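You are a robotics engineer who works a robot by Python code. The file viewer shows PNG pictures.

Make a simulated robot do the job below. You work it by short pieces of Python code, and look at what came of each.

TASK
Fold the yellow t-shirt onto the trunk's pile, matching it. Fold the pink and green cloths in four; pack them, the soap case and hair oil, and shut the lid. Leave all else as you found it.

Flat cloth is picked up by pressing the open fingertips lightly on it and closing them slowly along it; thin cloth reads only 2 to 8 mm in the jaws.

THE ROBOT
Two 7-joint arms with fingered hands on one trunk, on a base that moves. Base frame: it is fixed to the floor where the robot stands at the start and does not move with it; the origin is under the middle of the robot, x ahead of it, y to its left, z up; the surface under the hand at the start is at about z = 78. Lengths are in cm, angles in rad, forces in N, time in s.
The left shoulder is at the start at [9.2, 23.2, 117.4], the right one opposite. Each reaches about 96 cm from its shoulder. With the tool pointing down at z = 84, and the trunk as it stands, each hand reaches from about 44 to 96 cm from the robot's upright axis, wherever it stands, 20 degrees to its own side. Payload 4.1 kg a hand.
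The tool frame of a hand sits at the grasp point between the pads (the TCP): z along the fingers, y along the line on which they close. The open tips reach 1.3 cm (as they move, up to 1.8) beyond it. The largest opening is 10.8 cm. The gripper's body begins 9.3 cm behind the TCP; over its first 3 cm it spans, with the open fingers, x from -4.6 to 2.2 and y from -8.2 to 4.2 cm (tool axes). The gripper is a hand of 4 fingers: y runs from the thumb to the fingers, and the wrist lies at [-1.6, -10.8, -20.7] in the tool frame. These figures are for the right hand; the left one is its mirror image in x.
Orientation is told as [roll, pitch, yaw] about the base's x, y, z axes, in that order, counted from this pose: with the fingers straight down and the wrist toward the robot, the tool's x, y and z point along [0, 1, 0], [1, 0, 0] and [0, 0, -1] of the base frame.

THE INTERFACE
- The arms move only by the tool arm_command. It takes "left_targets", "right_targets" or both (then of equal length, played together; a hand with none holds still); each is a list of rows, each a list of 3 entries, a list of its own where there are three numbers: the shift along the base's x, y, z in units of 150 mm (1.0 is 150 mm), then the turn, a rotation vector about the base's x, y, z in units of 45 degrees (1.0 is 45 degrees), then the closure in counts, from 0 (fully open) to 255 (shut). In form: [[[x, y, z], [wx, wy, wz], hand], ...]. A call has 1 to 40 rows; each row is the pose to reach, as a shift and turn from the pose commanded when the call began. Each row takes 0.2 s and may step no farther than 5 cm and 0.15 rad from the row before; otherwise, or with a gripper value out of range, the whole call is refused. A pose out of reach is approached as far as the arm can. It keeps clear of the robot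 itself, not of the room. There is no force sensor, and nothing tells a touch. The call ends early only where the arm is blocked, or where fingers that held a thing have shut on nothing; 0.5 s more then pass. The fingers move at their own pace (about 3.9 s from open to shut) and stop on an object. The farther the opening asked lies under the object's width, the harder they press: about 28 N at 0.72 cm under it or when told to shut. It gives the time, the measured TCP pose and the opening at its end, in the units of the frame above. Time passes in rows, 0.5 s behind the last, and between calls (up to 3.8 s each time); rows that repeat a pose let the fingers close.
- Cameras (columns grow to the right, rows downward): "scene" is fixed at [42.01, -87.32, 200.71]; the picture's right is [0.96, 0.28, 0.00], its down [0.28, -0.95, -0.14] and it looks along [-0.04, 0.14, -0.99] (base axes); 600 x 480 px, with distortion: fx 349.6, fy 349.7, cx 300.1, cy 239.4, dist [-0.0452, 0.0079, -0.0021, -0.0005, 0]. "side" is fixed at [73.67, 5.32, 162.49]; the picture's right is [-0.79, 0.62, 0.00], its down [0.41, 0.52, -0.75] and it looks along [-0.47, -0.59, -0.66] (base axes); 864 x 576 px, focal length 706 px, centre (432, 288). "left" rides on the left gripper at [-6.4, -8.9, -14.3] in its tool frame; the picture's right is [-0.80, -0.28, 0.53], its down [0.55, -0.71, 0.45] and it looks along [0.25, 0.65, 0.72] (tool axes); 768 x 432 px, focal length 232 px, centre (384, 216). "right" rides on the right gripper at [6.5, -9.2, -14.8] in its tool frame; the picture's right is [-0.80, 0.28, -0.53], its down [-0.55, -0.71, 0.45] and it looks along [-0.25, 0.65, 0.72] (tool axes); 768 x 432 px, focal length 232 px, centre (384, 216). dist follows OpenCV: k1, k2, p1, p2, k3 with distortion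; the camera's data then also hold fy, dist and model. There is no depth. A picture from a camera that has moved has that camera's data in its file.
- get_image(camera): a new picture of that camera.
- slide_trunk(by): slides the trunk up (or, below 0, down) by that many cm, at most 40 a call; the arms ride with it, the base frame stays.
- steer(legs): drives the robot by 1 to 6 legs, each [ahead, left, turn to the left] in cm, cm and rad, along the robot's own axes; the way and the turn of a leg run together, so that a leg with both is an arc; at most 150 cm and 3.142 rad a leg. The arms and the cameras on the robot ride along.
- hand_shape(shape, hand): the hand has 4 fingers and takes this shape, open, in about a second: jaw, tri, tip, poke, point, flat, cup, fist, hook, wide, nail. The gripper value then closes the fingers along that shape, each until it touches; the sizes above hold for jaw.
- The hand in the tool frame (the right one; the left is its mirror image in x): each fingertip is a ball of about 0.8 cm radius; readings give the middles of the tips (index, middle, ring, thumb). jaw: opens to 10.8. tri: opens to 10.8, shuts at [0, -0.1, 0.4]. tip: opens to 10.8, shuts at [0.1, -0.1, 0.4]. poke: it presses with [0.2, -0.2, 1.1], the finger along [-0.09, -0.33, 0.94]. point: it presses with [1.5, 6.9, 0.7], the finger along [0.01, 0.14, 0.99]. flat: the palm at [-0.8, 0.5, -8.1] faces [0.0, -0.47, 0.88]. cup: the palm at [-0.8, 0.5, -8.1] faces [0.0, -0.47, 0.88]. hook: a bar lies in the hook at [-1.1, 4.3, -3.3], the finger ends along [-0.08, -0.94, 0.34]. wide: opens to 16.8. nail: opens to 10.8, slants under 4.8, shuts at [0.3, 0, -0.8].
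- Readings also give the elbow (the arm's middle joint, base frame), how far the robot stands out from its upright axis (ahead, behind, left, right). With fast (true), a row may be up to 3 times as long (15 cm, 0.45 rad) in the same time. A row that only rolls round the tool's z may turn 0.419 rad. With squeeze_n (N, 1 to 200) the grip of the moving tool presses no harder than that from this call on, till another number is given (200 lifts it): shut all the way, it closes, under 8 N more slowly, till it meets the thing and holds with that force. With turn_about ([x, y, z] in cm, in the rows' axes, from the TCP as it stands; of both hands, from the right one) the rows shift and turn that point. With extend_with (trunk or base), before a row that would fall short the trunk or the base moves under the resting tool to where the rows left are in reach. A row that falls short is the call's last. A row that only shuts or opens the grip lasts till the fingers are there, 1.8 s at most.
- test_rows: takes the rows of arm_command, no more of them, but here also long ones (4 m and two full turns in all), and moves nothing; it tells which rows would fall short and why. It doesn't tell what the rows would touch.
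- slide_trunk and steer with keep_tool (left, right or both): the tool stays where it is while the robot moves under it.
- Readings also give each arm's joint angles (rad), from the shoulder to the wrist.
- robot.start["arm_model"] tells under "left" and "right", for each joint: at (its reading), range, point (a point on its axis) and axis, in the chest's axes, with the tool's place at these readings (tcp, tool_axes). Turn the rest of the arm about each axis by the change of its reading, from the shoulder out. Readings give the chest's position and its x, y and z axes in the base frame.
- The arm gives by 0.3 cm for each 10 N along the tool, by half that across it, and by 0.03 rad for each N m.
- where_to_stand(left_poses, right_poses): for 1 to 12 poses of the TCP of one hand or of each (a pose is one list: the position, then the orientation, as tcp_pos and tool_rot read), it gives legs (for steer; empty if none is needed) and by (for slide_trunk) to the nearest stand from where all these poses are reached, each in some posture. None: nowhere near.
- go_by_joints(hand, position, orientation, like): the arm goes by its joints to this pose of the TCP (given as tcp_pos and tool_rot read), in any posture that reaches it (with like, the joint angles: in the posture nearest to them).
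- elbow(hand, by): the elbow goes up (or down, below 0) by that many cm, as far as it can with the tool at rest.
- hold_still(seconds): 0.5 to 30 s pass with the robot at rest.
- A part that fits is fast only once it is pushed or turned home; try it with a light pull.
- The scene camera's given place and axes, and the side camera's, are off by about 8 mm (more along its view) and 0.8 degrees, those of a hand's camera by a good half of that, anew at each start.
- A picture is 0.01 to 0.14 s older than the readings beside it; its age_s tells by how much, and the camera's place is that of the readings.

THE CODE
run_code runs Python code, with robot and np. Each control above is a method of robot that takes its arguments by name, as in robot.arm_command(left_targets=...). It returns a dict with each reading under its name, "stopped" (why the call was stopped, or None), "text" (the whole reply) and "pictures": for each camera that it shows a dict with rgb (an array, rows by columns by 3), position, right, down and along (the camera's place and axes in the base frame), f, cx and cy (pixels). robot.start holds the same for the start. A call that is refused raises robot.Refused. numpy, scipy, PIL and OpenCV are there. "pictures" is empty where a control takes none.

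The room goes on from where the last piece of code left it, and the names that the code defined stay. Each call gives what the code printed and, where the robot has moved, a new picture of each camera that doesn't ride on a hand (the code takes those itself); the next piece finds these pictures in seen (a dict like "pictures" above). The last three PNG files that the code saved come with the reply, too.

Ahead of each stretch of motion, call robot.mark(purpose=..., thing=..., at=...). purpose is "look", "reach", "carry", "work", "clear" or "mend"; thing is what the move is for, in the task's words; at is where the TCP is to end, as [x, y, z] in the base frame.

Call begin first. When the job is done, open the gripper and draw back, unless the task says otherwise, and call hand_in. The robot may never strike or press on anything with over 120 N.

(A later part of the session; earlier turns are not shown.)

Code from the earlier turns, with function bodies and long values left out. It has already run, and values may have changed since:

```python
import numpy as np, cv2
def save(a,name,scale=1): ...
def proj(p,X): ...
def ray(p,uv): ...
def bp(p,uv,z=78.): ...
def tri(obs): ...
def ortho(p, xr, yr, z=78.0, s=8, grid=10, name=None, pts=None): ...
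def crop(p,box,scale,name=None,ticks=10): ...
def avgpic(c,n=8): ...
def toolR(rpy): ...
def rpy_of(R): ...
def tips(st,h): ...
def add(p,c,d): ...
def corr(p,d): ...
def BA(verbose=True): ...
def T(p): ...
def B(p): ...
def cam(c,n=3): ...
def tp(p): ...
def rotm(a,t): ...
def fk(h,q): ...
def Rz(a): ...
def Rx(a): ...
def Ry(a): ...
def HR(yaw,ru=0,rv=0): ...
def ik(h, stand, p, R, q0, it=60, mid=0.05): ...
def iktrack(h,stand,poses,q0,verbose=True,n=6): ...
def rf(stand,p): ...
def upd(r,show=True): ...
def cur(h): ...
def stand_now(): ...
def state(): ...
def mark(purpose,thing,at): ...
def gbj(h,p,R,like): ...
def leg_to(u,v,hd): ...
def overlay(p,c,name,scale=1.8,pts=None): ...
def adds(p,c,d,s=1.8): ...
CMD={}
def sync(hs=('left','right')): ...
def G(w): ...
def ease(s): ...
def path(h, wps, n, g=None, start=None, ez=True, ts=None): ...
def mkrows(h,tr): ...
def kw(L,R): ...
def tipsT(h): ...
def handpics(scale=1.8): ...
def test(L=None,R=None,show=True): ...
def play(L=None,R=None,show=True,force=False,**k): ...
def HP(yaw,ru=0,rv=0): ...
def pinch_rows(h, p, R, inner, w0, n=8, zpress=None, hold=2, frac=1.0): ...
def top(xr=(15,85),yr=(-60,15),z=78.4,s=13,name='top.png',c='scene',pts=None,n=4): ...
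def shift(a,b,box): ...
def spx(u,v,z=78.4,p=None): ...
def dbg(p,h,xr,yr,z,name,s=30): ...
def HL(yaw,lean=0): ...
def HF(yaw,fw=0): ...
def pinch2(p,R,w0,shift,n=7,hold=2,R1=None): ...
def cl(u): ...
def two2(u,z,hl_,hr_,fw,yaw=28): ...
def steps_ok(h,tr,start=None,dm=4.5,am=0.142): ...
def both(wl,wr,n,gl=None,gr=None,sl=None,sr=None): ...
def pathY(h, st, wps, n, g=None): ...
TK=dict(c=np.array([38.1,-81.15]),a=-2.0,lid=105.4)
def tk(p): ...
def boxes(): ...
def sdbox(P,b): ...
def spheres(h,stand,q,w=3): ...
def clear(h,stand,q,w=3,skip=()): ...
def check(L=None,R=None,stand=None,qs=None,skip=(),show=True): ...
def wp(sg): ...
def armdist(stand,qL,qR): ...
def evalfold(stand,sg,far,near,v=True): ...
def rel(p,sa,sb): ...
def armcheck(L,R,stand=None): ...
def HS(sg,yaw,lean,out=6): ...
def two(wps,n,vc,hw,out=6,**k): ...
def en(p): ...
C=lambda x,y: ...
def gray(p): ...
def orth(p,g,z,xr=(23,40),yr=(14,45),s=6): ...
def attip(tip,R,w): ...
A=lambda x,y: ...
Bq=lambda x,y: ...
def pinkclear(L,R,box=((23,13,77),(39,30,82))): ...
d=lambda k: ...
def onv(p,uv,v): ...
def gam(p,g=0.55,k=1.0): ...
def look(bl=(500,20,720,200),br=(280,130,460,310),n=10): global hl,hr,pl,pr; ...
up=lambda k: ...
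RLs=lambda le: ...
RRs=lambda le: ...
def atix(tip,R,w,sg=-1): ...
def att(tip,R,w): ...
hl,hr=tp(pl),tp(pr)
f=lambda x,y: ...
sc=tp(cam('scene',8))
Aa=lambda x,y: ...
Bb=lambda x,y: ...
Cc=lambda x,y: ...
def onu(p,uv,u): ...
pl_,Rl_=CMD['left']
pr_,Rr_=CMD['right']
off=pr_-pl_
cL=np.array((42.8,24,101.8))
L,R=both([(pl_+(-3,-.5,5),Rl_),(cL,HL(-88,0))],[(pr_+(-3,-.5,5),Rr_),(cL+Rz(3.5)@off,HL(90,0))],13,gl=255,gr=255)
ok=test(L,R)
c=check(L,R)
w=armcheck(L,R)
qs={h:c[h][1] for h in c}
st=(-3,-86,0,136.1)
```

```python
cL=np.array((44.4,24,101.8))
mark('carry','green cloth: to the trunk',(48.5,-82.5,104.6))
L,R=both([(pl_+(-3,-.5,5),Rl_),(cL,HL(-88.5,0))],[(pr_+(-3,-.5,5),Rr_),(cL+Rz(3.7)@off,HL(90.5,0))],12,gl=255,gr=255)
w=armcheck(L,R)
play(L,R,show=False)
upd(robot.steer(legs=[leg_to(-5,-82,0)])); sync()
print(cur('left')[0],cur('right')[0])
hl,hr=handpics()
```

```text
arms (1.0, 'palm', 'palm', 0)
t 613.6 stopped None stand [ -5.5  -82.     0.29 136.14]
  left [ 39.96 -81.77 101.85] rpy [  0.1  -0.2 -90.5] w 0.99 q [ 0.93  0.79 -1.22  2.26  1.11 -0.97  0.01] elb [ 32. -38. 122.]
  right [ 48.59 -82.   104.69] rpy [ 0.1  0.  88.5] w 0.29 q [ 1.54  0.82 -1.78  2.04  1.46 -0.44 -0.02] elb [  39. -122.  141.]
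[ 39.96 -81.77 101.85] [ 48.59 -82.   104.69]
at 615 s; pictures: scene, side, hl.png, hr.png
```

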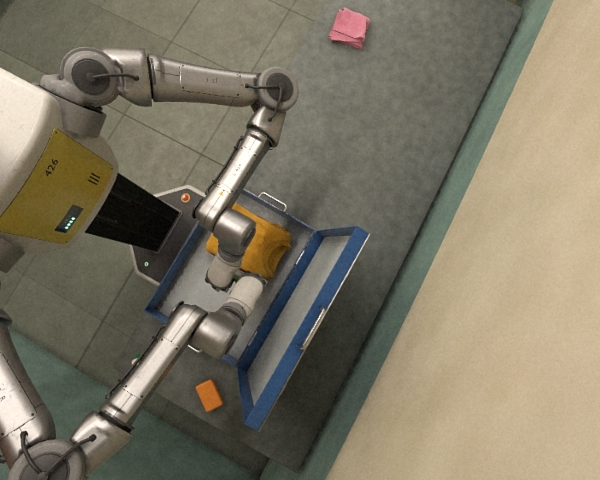

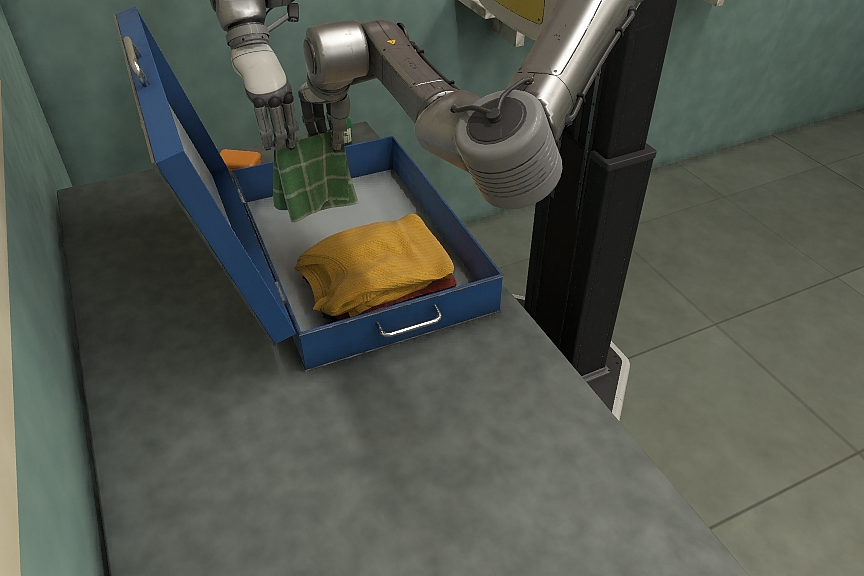

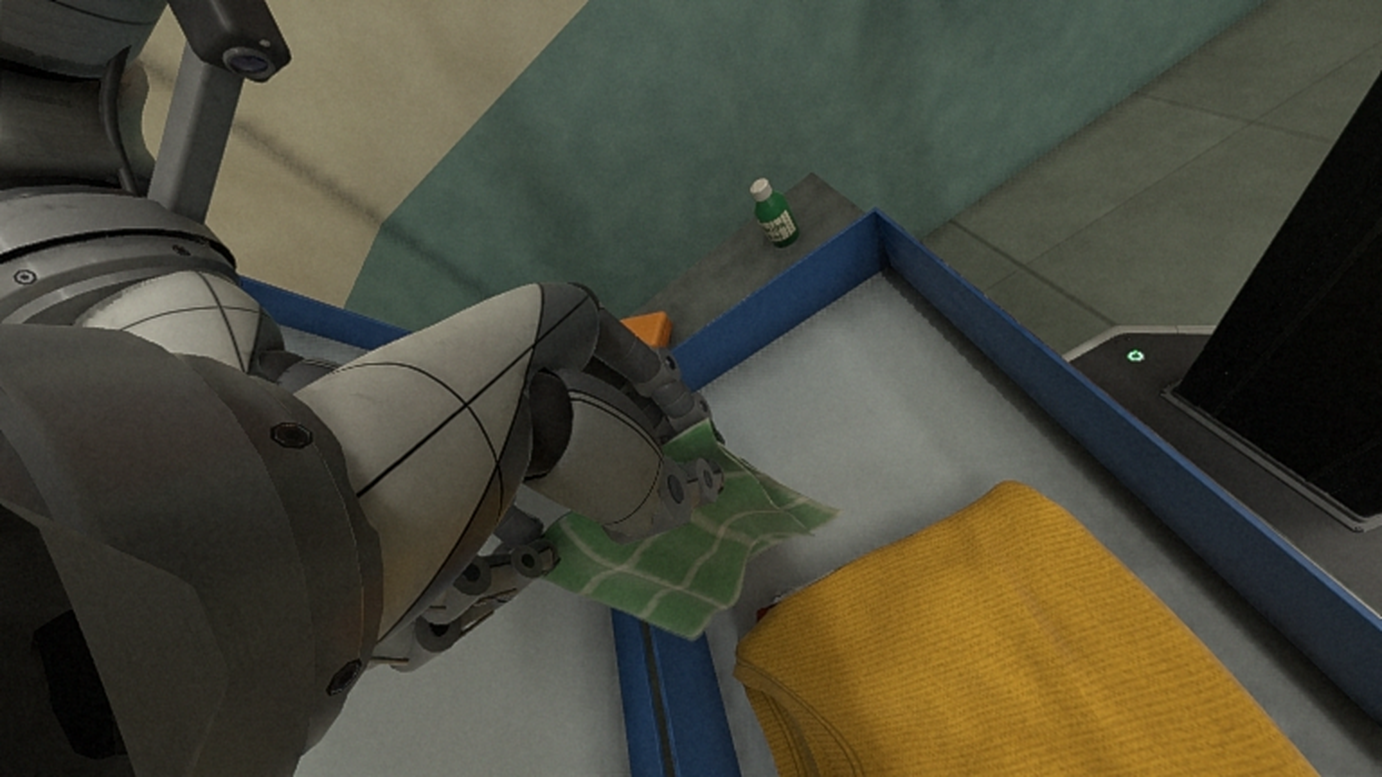

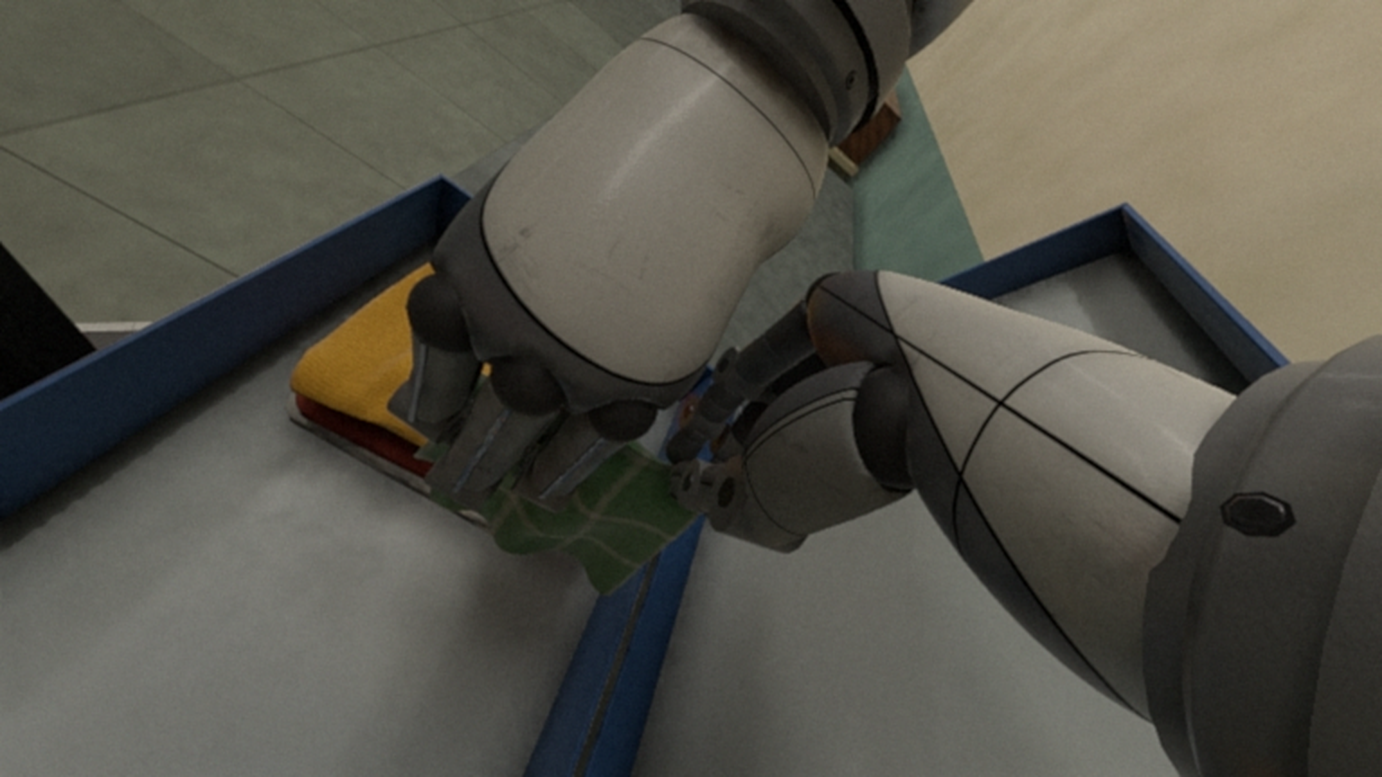

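```python
sd=tp(cam('side',8)); pl=cam('left',6); pr=cam('right',6); hl,hr=tp(pl),tp(pr)
crop(en(sd),(240,100,420,260),7,'a.png',ticks=10)
ortho(dict(hr,rgb=gam(pr,.7,2.4)),(16,60),(-110,-70),z=78.4,s=25,grid=2,name='b.png')
ortho(dict(hl,rgb=gam(pl,.7,2.0)),(16,60),(-110,-70),z=78.4,s=25,grid=2,name='c.png')
print('rim FR',bp(hl,f(876,209),86.3).round(1),'rim FL',bp(hr,f(442,177),86.3).round(1),'floor FR',bp(hl,f(884,268),78.4).round(1))
```

```text
rim FR [  19.6 -105.8   86.3] rim FL [ 21.7 -55.4  86.3] floor FR [  20.5 -105.8   78.4]
at 615 s; pictures: a.png, b.png, c.png
```

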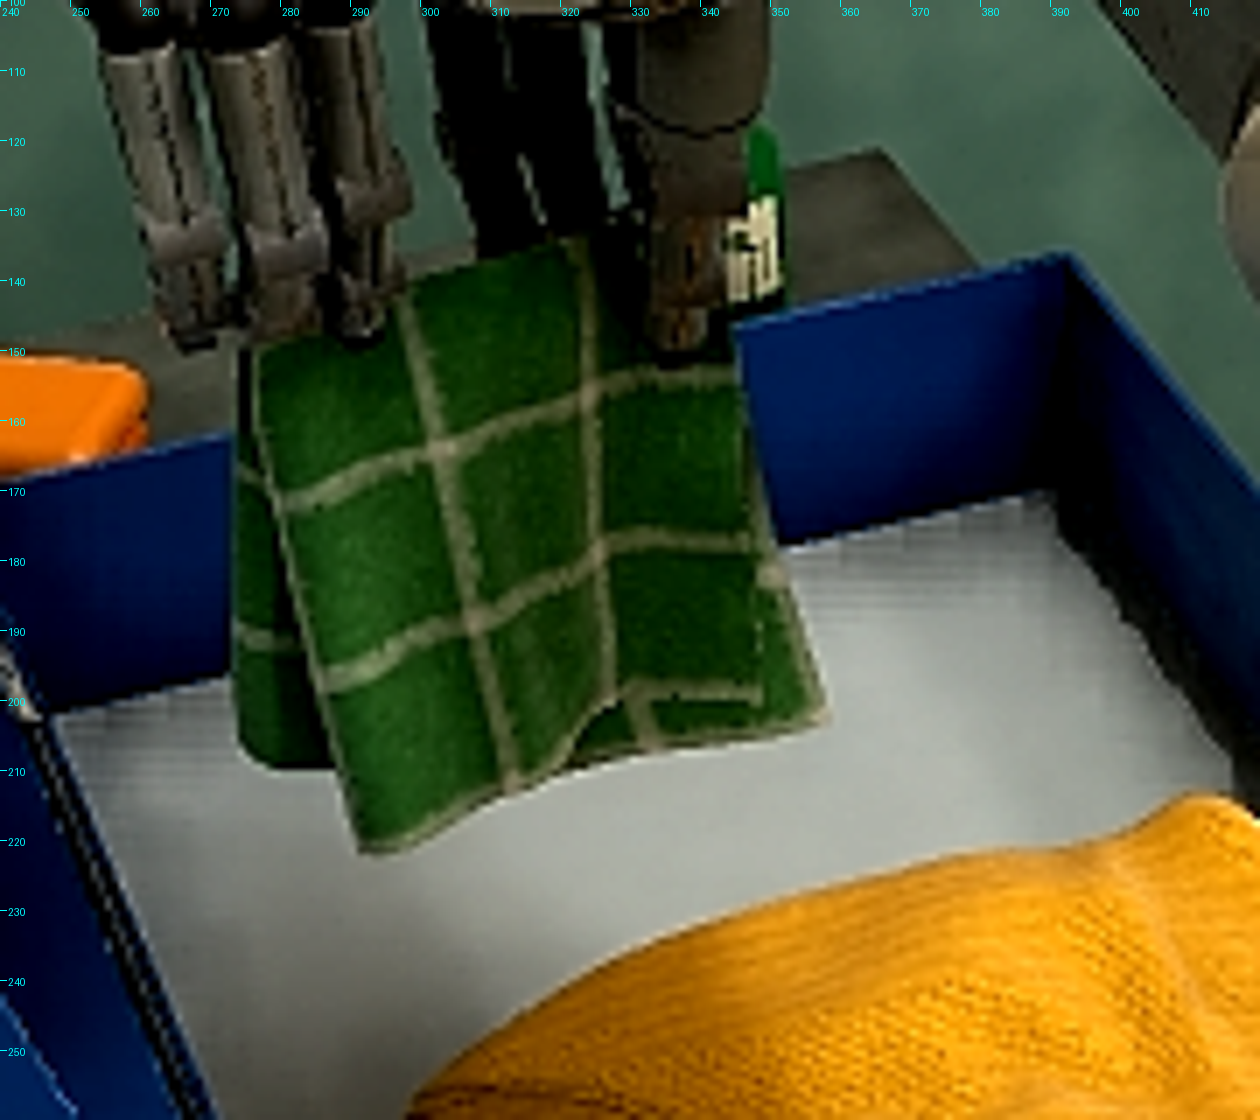

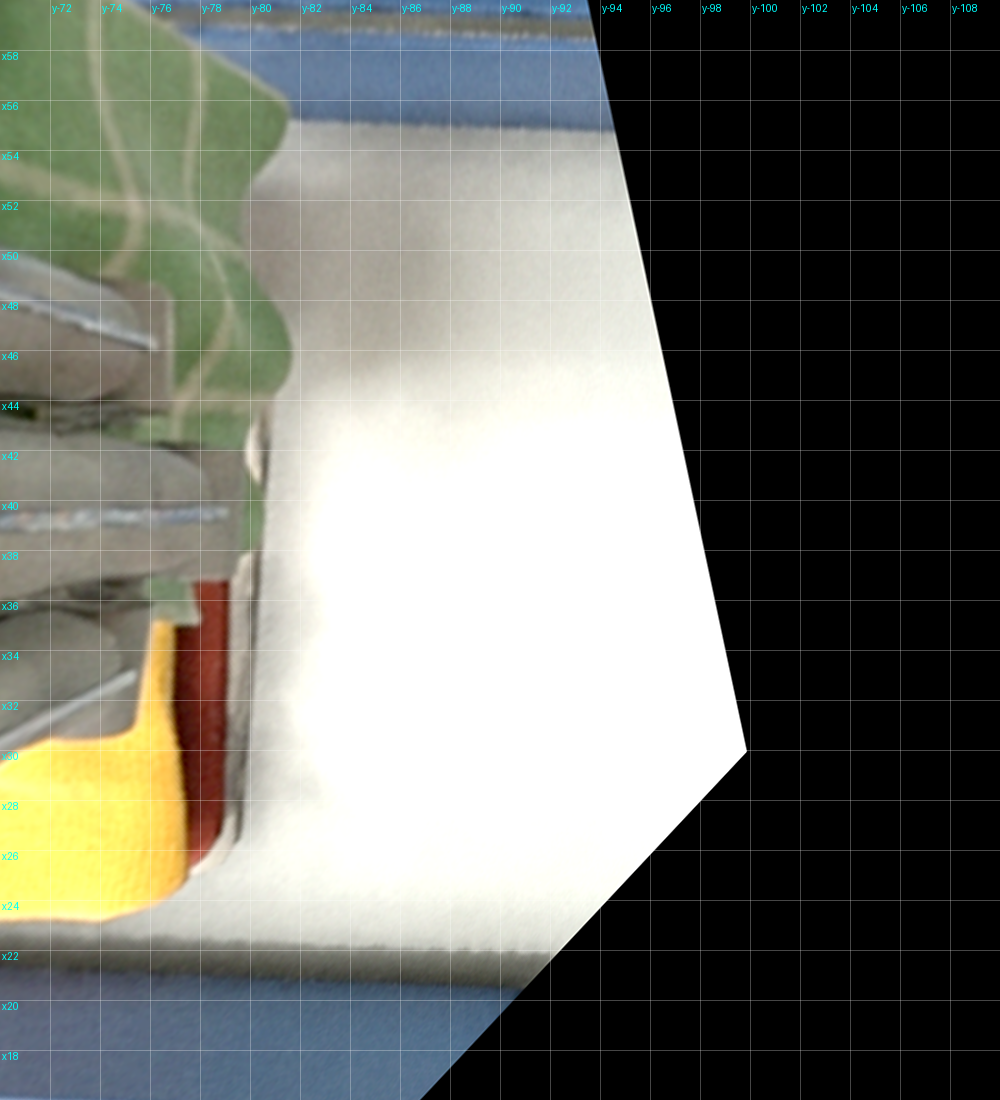

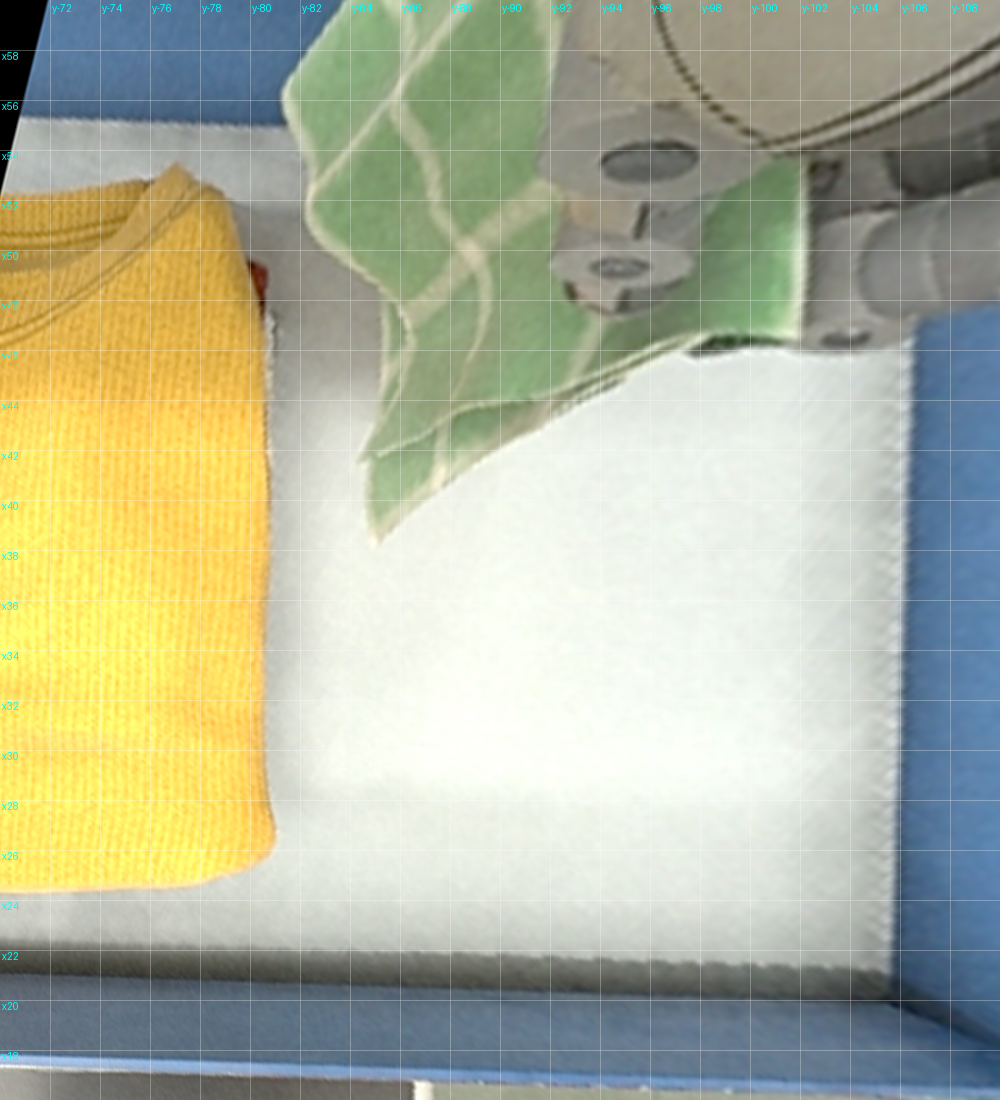

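```python
pl_,Rl_=CMD['left']; pr_,Rr_=CMD['right']
offk=np.array((8.63,-.3,2.82))
vz=[(-85,97.5),(-84.6,95),(-82.4,92.4),(-82.3,90.9),(-86,90.5),(-89.6,88.4),(-92.6,85.4),(-94.5,82.65)]
wr=[((48.7+.035*(v+82),v,z),HL(88,-8*np.clip((-v-86)/8,0,1))) for v,z in vz]
wl=[(np.array(p)-offk,HL(-92,-6*np.clip((-p[1]-86)/8,0,1))) for p,_ in wr]
mark('carry','green cloth: lay it in the trunk',wr[-1][0])
L,R=both(wl,wr,28,gl=255,gr=255)
ok=test(L,R); c=check(L,R); w=armcheck(L,R)
if ok and w[0]>.6 and min(c[h][0][0] for h in c)>1:
    play(L,R)
    sd=tp(cam('side',8)); crop(en(sd),(230,110,430,270),6.5,'c.png',ticks=10)
    look((280,150,600,430),(170,130,480,430))
```

```text
TEST: every row is in reach
 check left (7.3, 'finger', 'tright', 27) min|q6| 0.81 end q [ 0.79  0.27 -1.44  1.58  0.88 -0.85 -0.14] elb [ 30. -54. 110.] err 0.0
 check right (2.2, 'finger', 'back', 24) min|q6| 0.32 end q [ 1.19  0.76 -1.92  1.73  1.37 -0.35 -0.3 ] elb [  36. -124.  128.] err 0.0
 arms (0.3, 'palm', 'palm', 22)
at 615 s; pictures: scene, side
```

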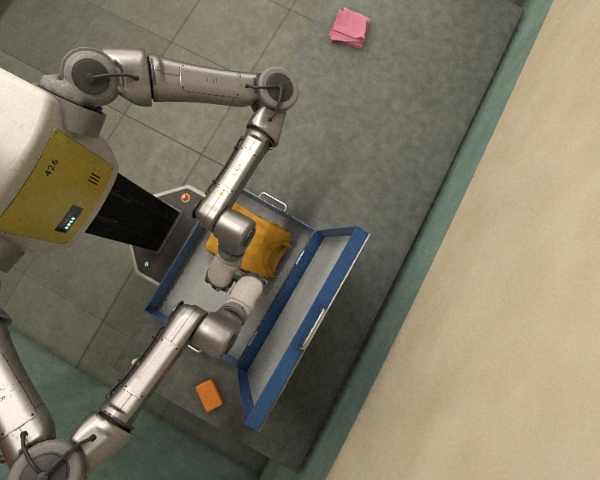

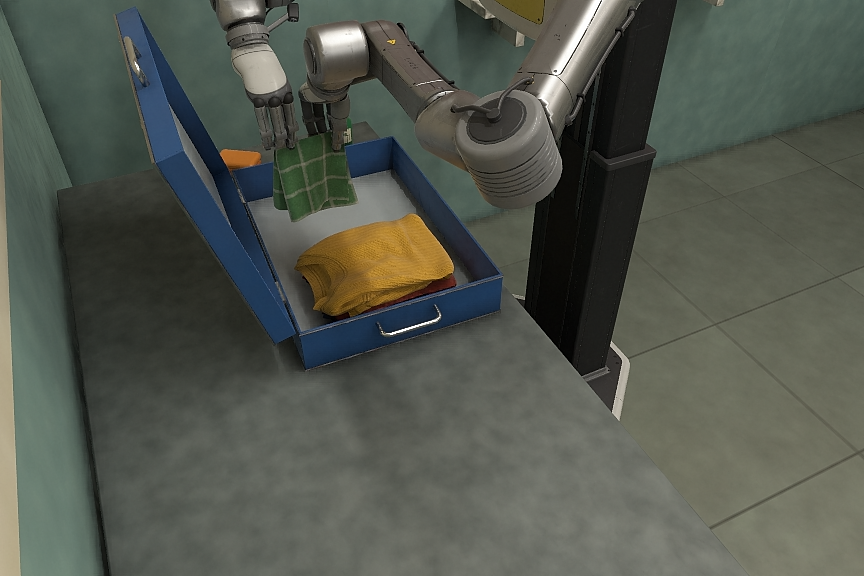

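```python
wr=[((48.7+.035*(v+82),v,z),HL(88,0)) for v,z in vz]
wl=[(np.array(p)-offk,Ry(-3)@HL(-92,0)) for p,_ in wr]
L,R=both(wl,wr,28,gl=255,gr=255)
ok=test(L,R); c=check(L,R); w=armcheck(L,R)
if ok and w[0]>.6 and min(c[h][0][0] for h in c)>1:
    play(L,R)
    sd=tp(cam('side',8)); crop(en(sd),(230,110,430,270),6.5,'c.png',ticks=10)
    look((280,150,600,430),(170,130,480,430))
```

```text
TEST: every row is in reach
 check left (7.7, 'palm', 'table', 27) min|q6| 0.75 end q [ 0.73  0.32 -1.42  1.62  0.81 -0.75 -0.18] elb [ 29. -52. 109.] err 0.0
 check right (2.2, 'finger', 'back', 25) min|q6| 0.26 end q [ 1.13  0.8  -1.83  1.71  1.67 -0.29 -0.66] elb [  35. -125.  127.] err 0.0
 arms (1.0, 'palm', 'palm', 0)
t 621.5 stopped None stand [ -5.5  -82.01   0.29 136.22]
  left [ 39.58 -94.19  79.83] rpy [  2.8   0.1 -91.8] w 0.99 q [ 0.72  0.32 -1.43  1.64  0.78 -0.76 -0.15] elb [ 29. -52. 109.]
  right [ 48.31 -94.5   82.68] rpy [-0.2  0.  88.1] w 0.29 q [ 1.2   0.8  -1.92  1.73  1.67 -0.22 -0.62] elb [  36. -125.  129.]
   left meas-cmd [-0.06  0.01 -0.  ] tips [[-0.83, 1.15, 0.43], [0.97, 1.04, 0.34], [2.69, 0.8, 0.06], [-0.24, -0.51, 0.03]]
   right meas-cmd [ 0.04 -0.    0.03] tips [[0.92, 1.04, 0.38], [-0.99, 0.36, 0.26], [-2.73, 0.44, -0.02], [0.18, -0.32, 0.06]]
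at 621 s; pictures: scene, side, c.png, a.png, b.png
```

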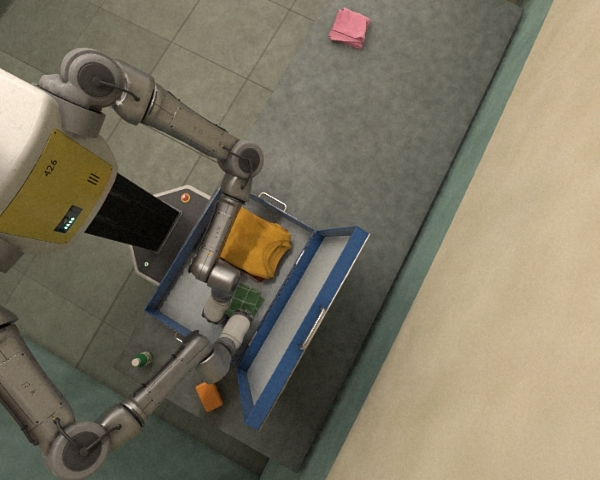

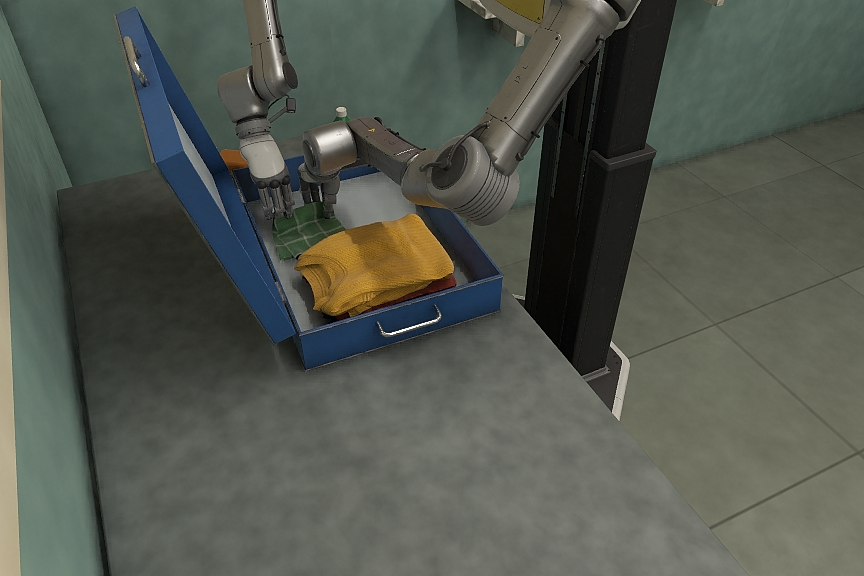

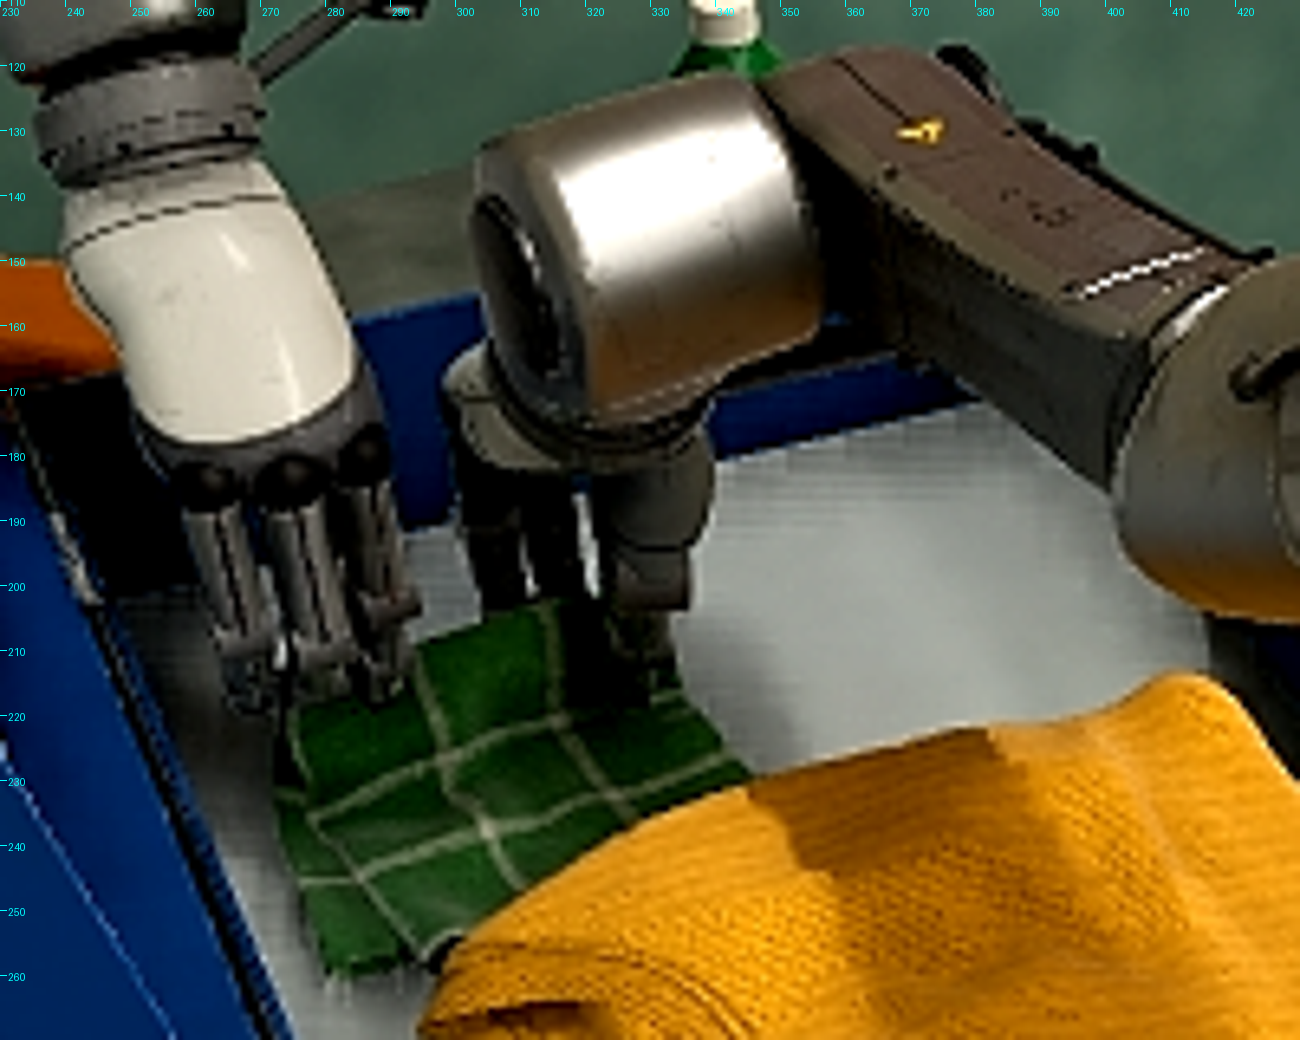

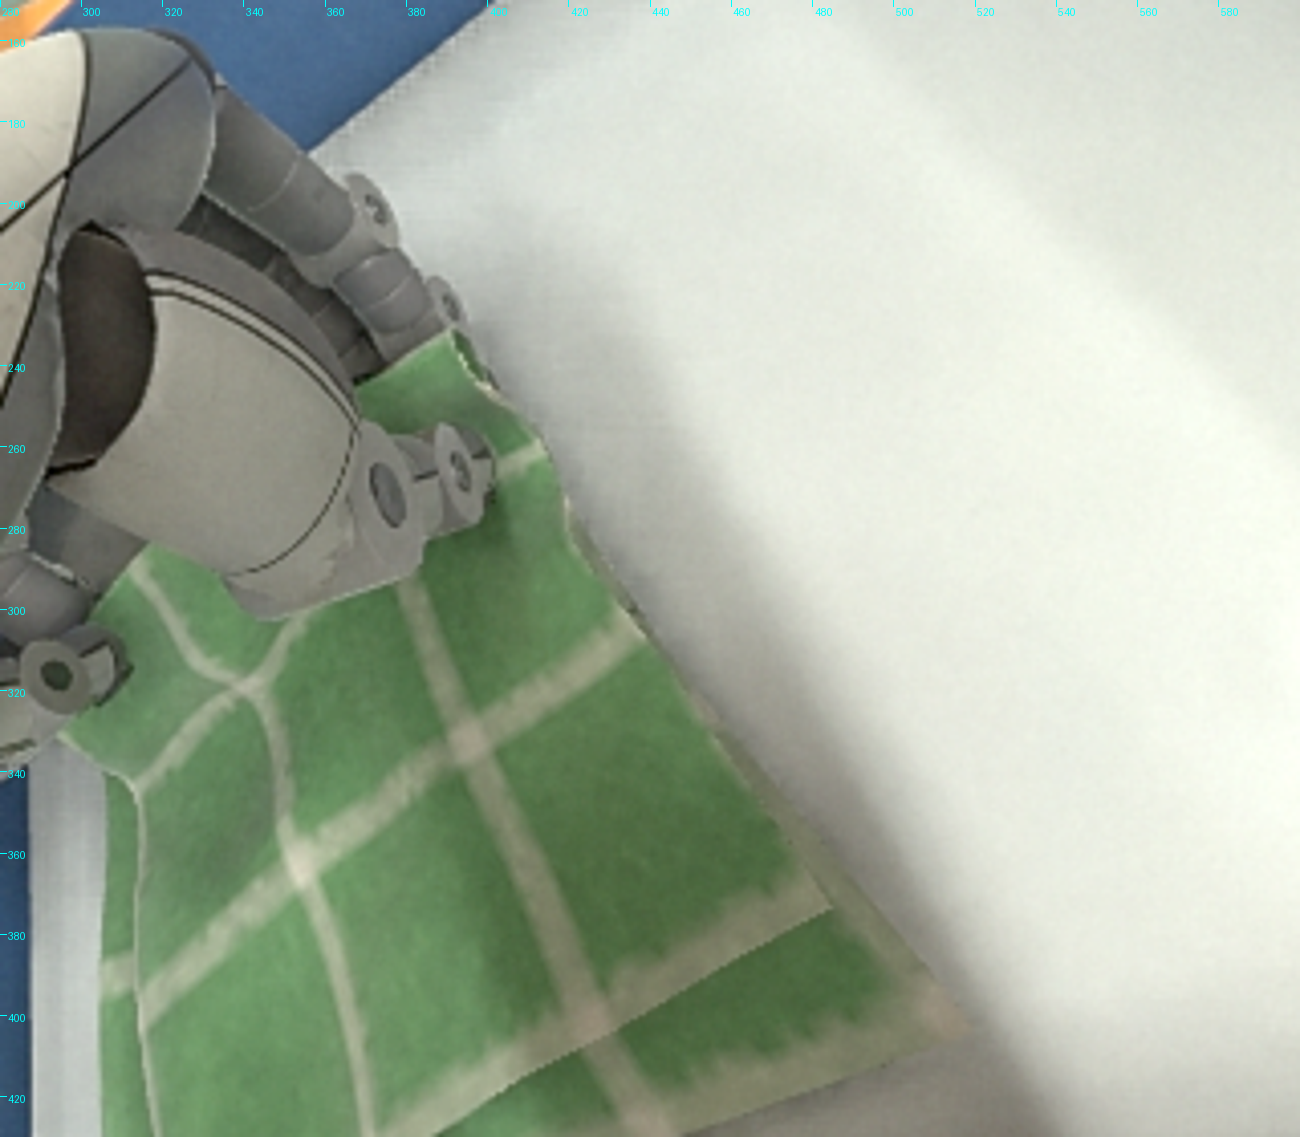

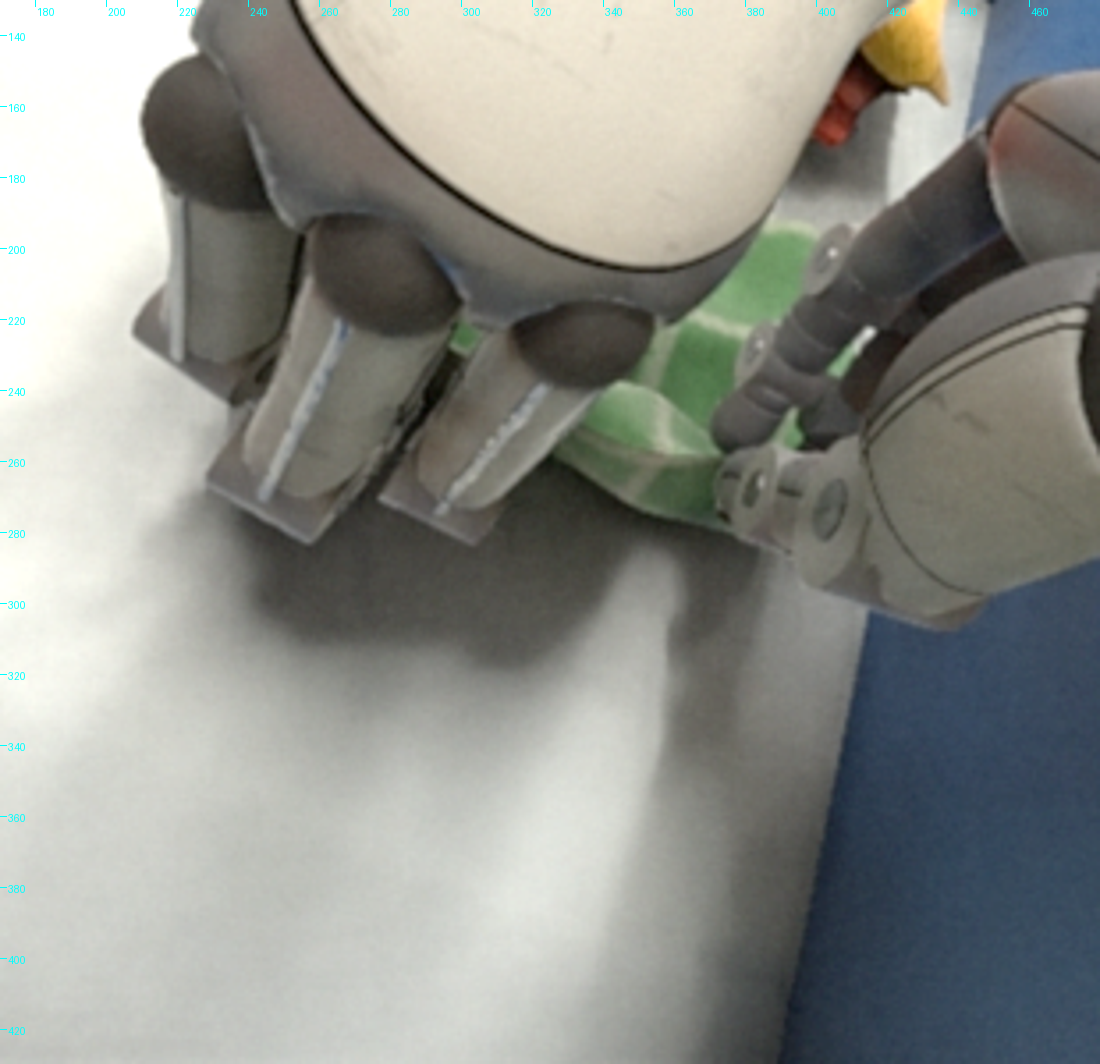

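```python
pl_,Rl_=CMD['left']; pr_,Rr_=CMD['right']
mark('carry','green cloth: lay the crease over and press it',(48.25,-97.3,80.0))
L=[(pl_+(0,-.3*i,0),Rl_,G(1.1+.62*i)) for i in range(1,5)]; R=[(pr_,Rr_,255)]*4
RLv=HL(-92,4)
L2,R2=both([((39.6,-97.0,81.0),Ry(-3)@HL(-92,3)),((39.7,-98.5,80.15),Ry(-3)@RLv)],[((48.25,-96.3,81.7),HL(88,0)),((48.2,-97.3,80.0),HL(88,-2))],8,gl=G(3.6),gr=255,sl=L[-1][:2],sr=R[-1][:2])
L+=L2;R+=R2
p2=R[-1][0]; R+=[(p2+(0,-.2,0),HL(88,-2),G(1.2)),(p2+(0,-.4,.1),HL(88,-2),G(2.0))]; L+=[L[-1]]*2
L2,R2=both([((39.7,-98.3,83),Ry(-3)@RLv),((36.5,-93,93),HL(-75,0))],[((48.2,-97.6,83),HL(88,-2)),((47.5,-98.5,93.5),HL(80,0))],11,gl=G(3.8),gr=G(2.4),sl=L[-1][:2],sr=R[-1][:2])
ok=test(L+L2,R+R2); c=check(L+L2,R+R2); w=armcheck(L+L2,R+R2)
if ok and w[0]>.5 and min(c[h][0][0] for h in c)>.8:
    play(L,R,show=False); mark('clear','green cloth',R2[-1][0]); play(L2,R2)
    sd=tp(cam('side',8)); crop(en(sd),(230,130,430,290),6.5,'c.png',ticks=10)
    look((250,150,570,430),(170,130,480,430))
```

```text
TEST: every row is in reach
 check left (2.5, 'finger', 'tright', 14) min|q6| 0.69 end q [ 0.67  0.39 -1.27  2.05  0.57 -1.13  0.31] elb [ 28. -49. 109.] err 0.0
 check right (0.3, 'elbow', 'endwall', 24) min|q6| 0.25 end q [ 1.25  1.07 -1.85  2.01  1.36 -0.3  -0.21] elb [  32. -132.  135.] err 0.0
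 arms (0.6, 'palm', 'palm', 11)
at 621 s; pictures: scene, side
```

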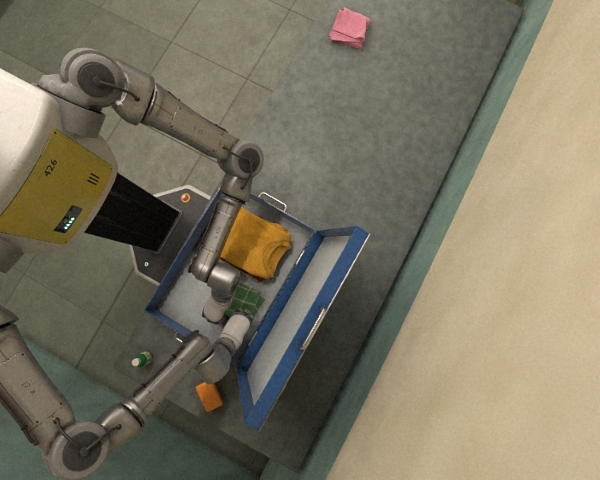

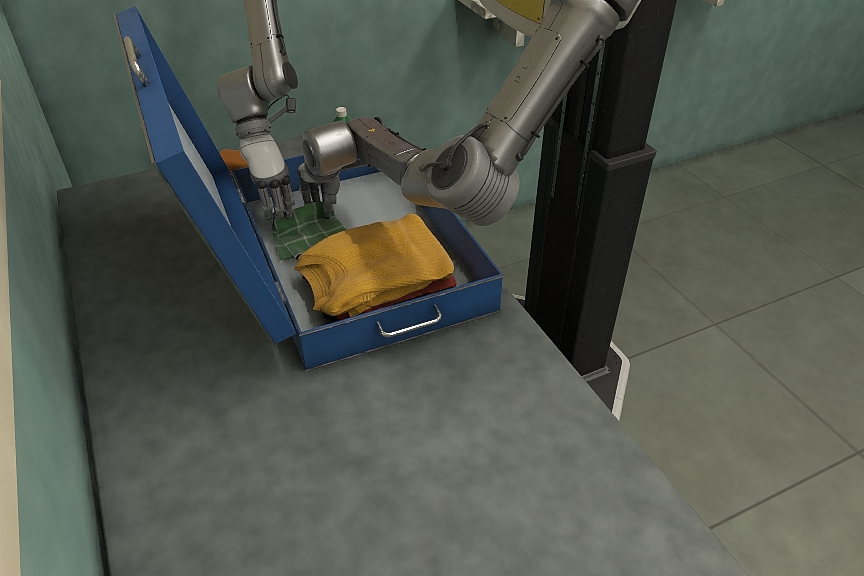

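```python
_boxes=boxes
def boxes():
    Bx=_boxes(); Bx['endwall']=(np.array([0,-180,120]),np.eye(3),np.array([150,10,120.]))
    Bx['shelf']=(np.array([-62,-165,110]),np.eye(3),np.array([50,13,50.])); return Bx
ok=test(L+L2,R+R2); c=check(L+L2,R+R2); w=armcheck(L+L2,R+R2)
if ok and w[0]>.5 and min(c[h][0][0] for h in c)>.8:
    play(L,R,show=False); mark('clear','green cloth',R2[-1][0]); play(L2,R2)
    sd=tp(cam('side',8)); crop(en(sd),(230,130,430,290),6.5,'c.png',ticks=10)
    look((250,150,570,430),(170,130,480,430))
```

```text
TEST: every row is in reach
 check left (2.5, 'finger', 'tright', 14) min|q6| 0.69 end q [ 0.67  0.39 -1.27  2.05  0.57 -1.13  0.31] elb [ 28. -49. 109.] err 0.0
 check right (2.2, 'finger', 'back', 0) min|q6| 0.25 end q [ 1.25  1.07 -1.85  2.01  1.36 -0.3  -0.21] elb [  32. -132.  135.] err 0.0
 arms (0.6, 'palm', 'palm', 11)
t 627.6 stopped None stand [ -5.5  -82.     0.29 136.11]
  left [ 36.49 -93.03  92.99] rpy [  0.   0. -75.] w 3.93 q [ 0.67  0.39 -1.27  2.07  0.55 -1.15  0.33] elb [ 28. -49. 108.]
  right [ 47.45 -98.51  93.51] rpy [ 0.   0.  80.1] w 2.44 q [ 1.31  1.06 -1.94  2.03  1.29 -0.25 -0.12] elb [  32. -131.  136.]
   left meas-cmd [-0.01 -0.03 -0.01] tips [[-0.94, 2.63, 0.42], [1.0, 2.71, 0.37], [2.65, 2.71, 0.09], [0.18, -2.68, 0.29]]
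   right meas-cmd [-0.05 -0.01  0.01] tips [[0.92, 1.98, 0.4], [-1.05, 2.02, 0.35], [-2.64, 2.0, -0.05], [-0.11, -2.07, 0.35]]
at 628 s; pictures: scene, side, c.png, a.png, b.png
```

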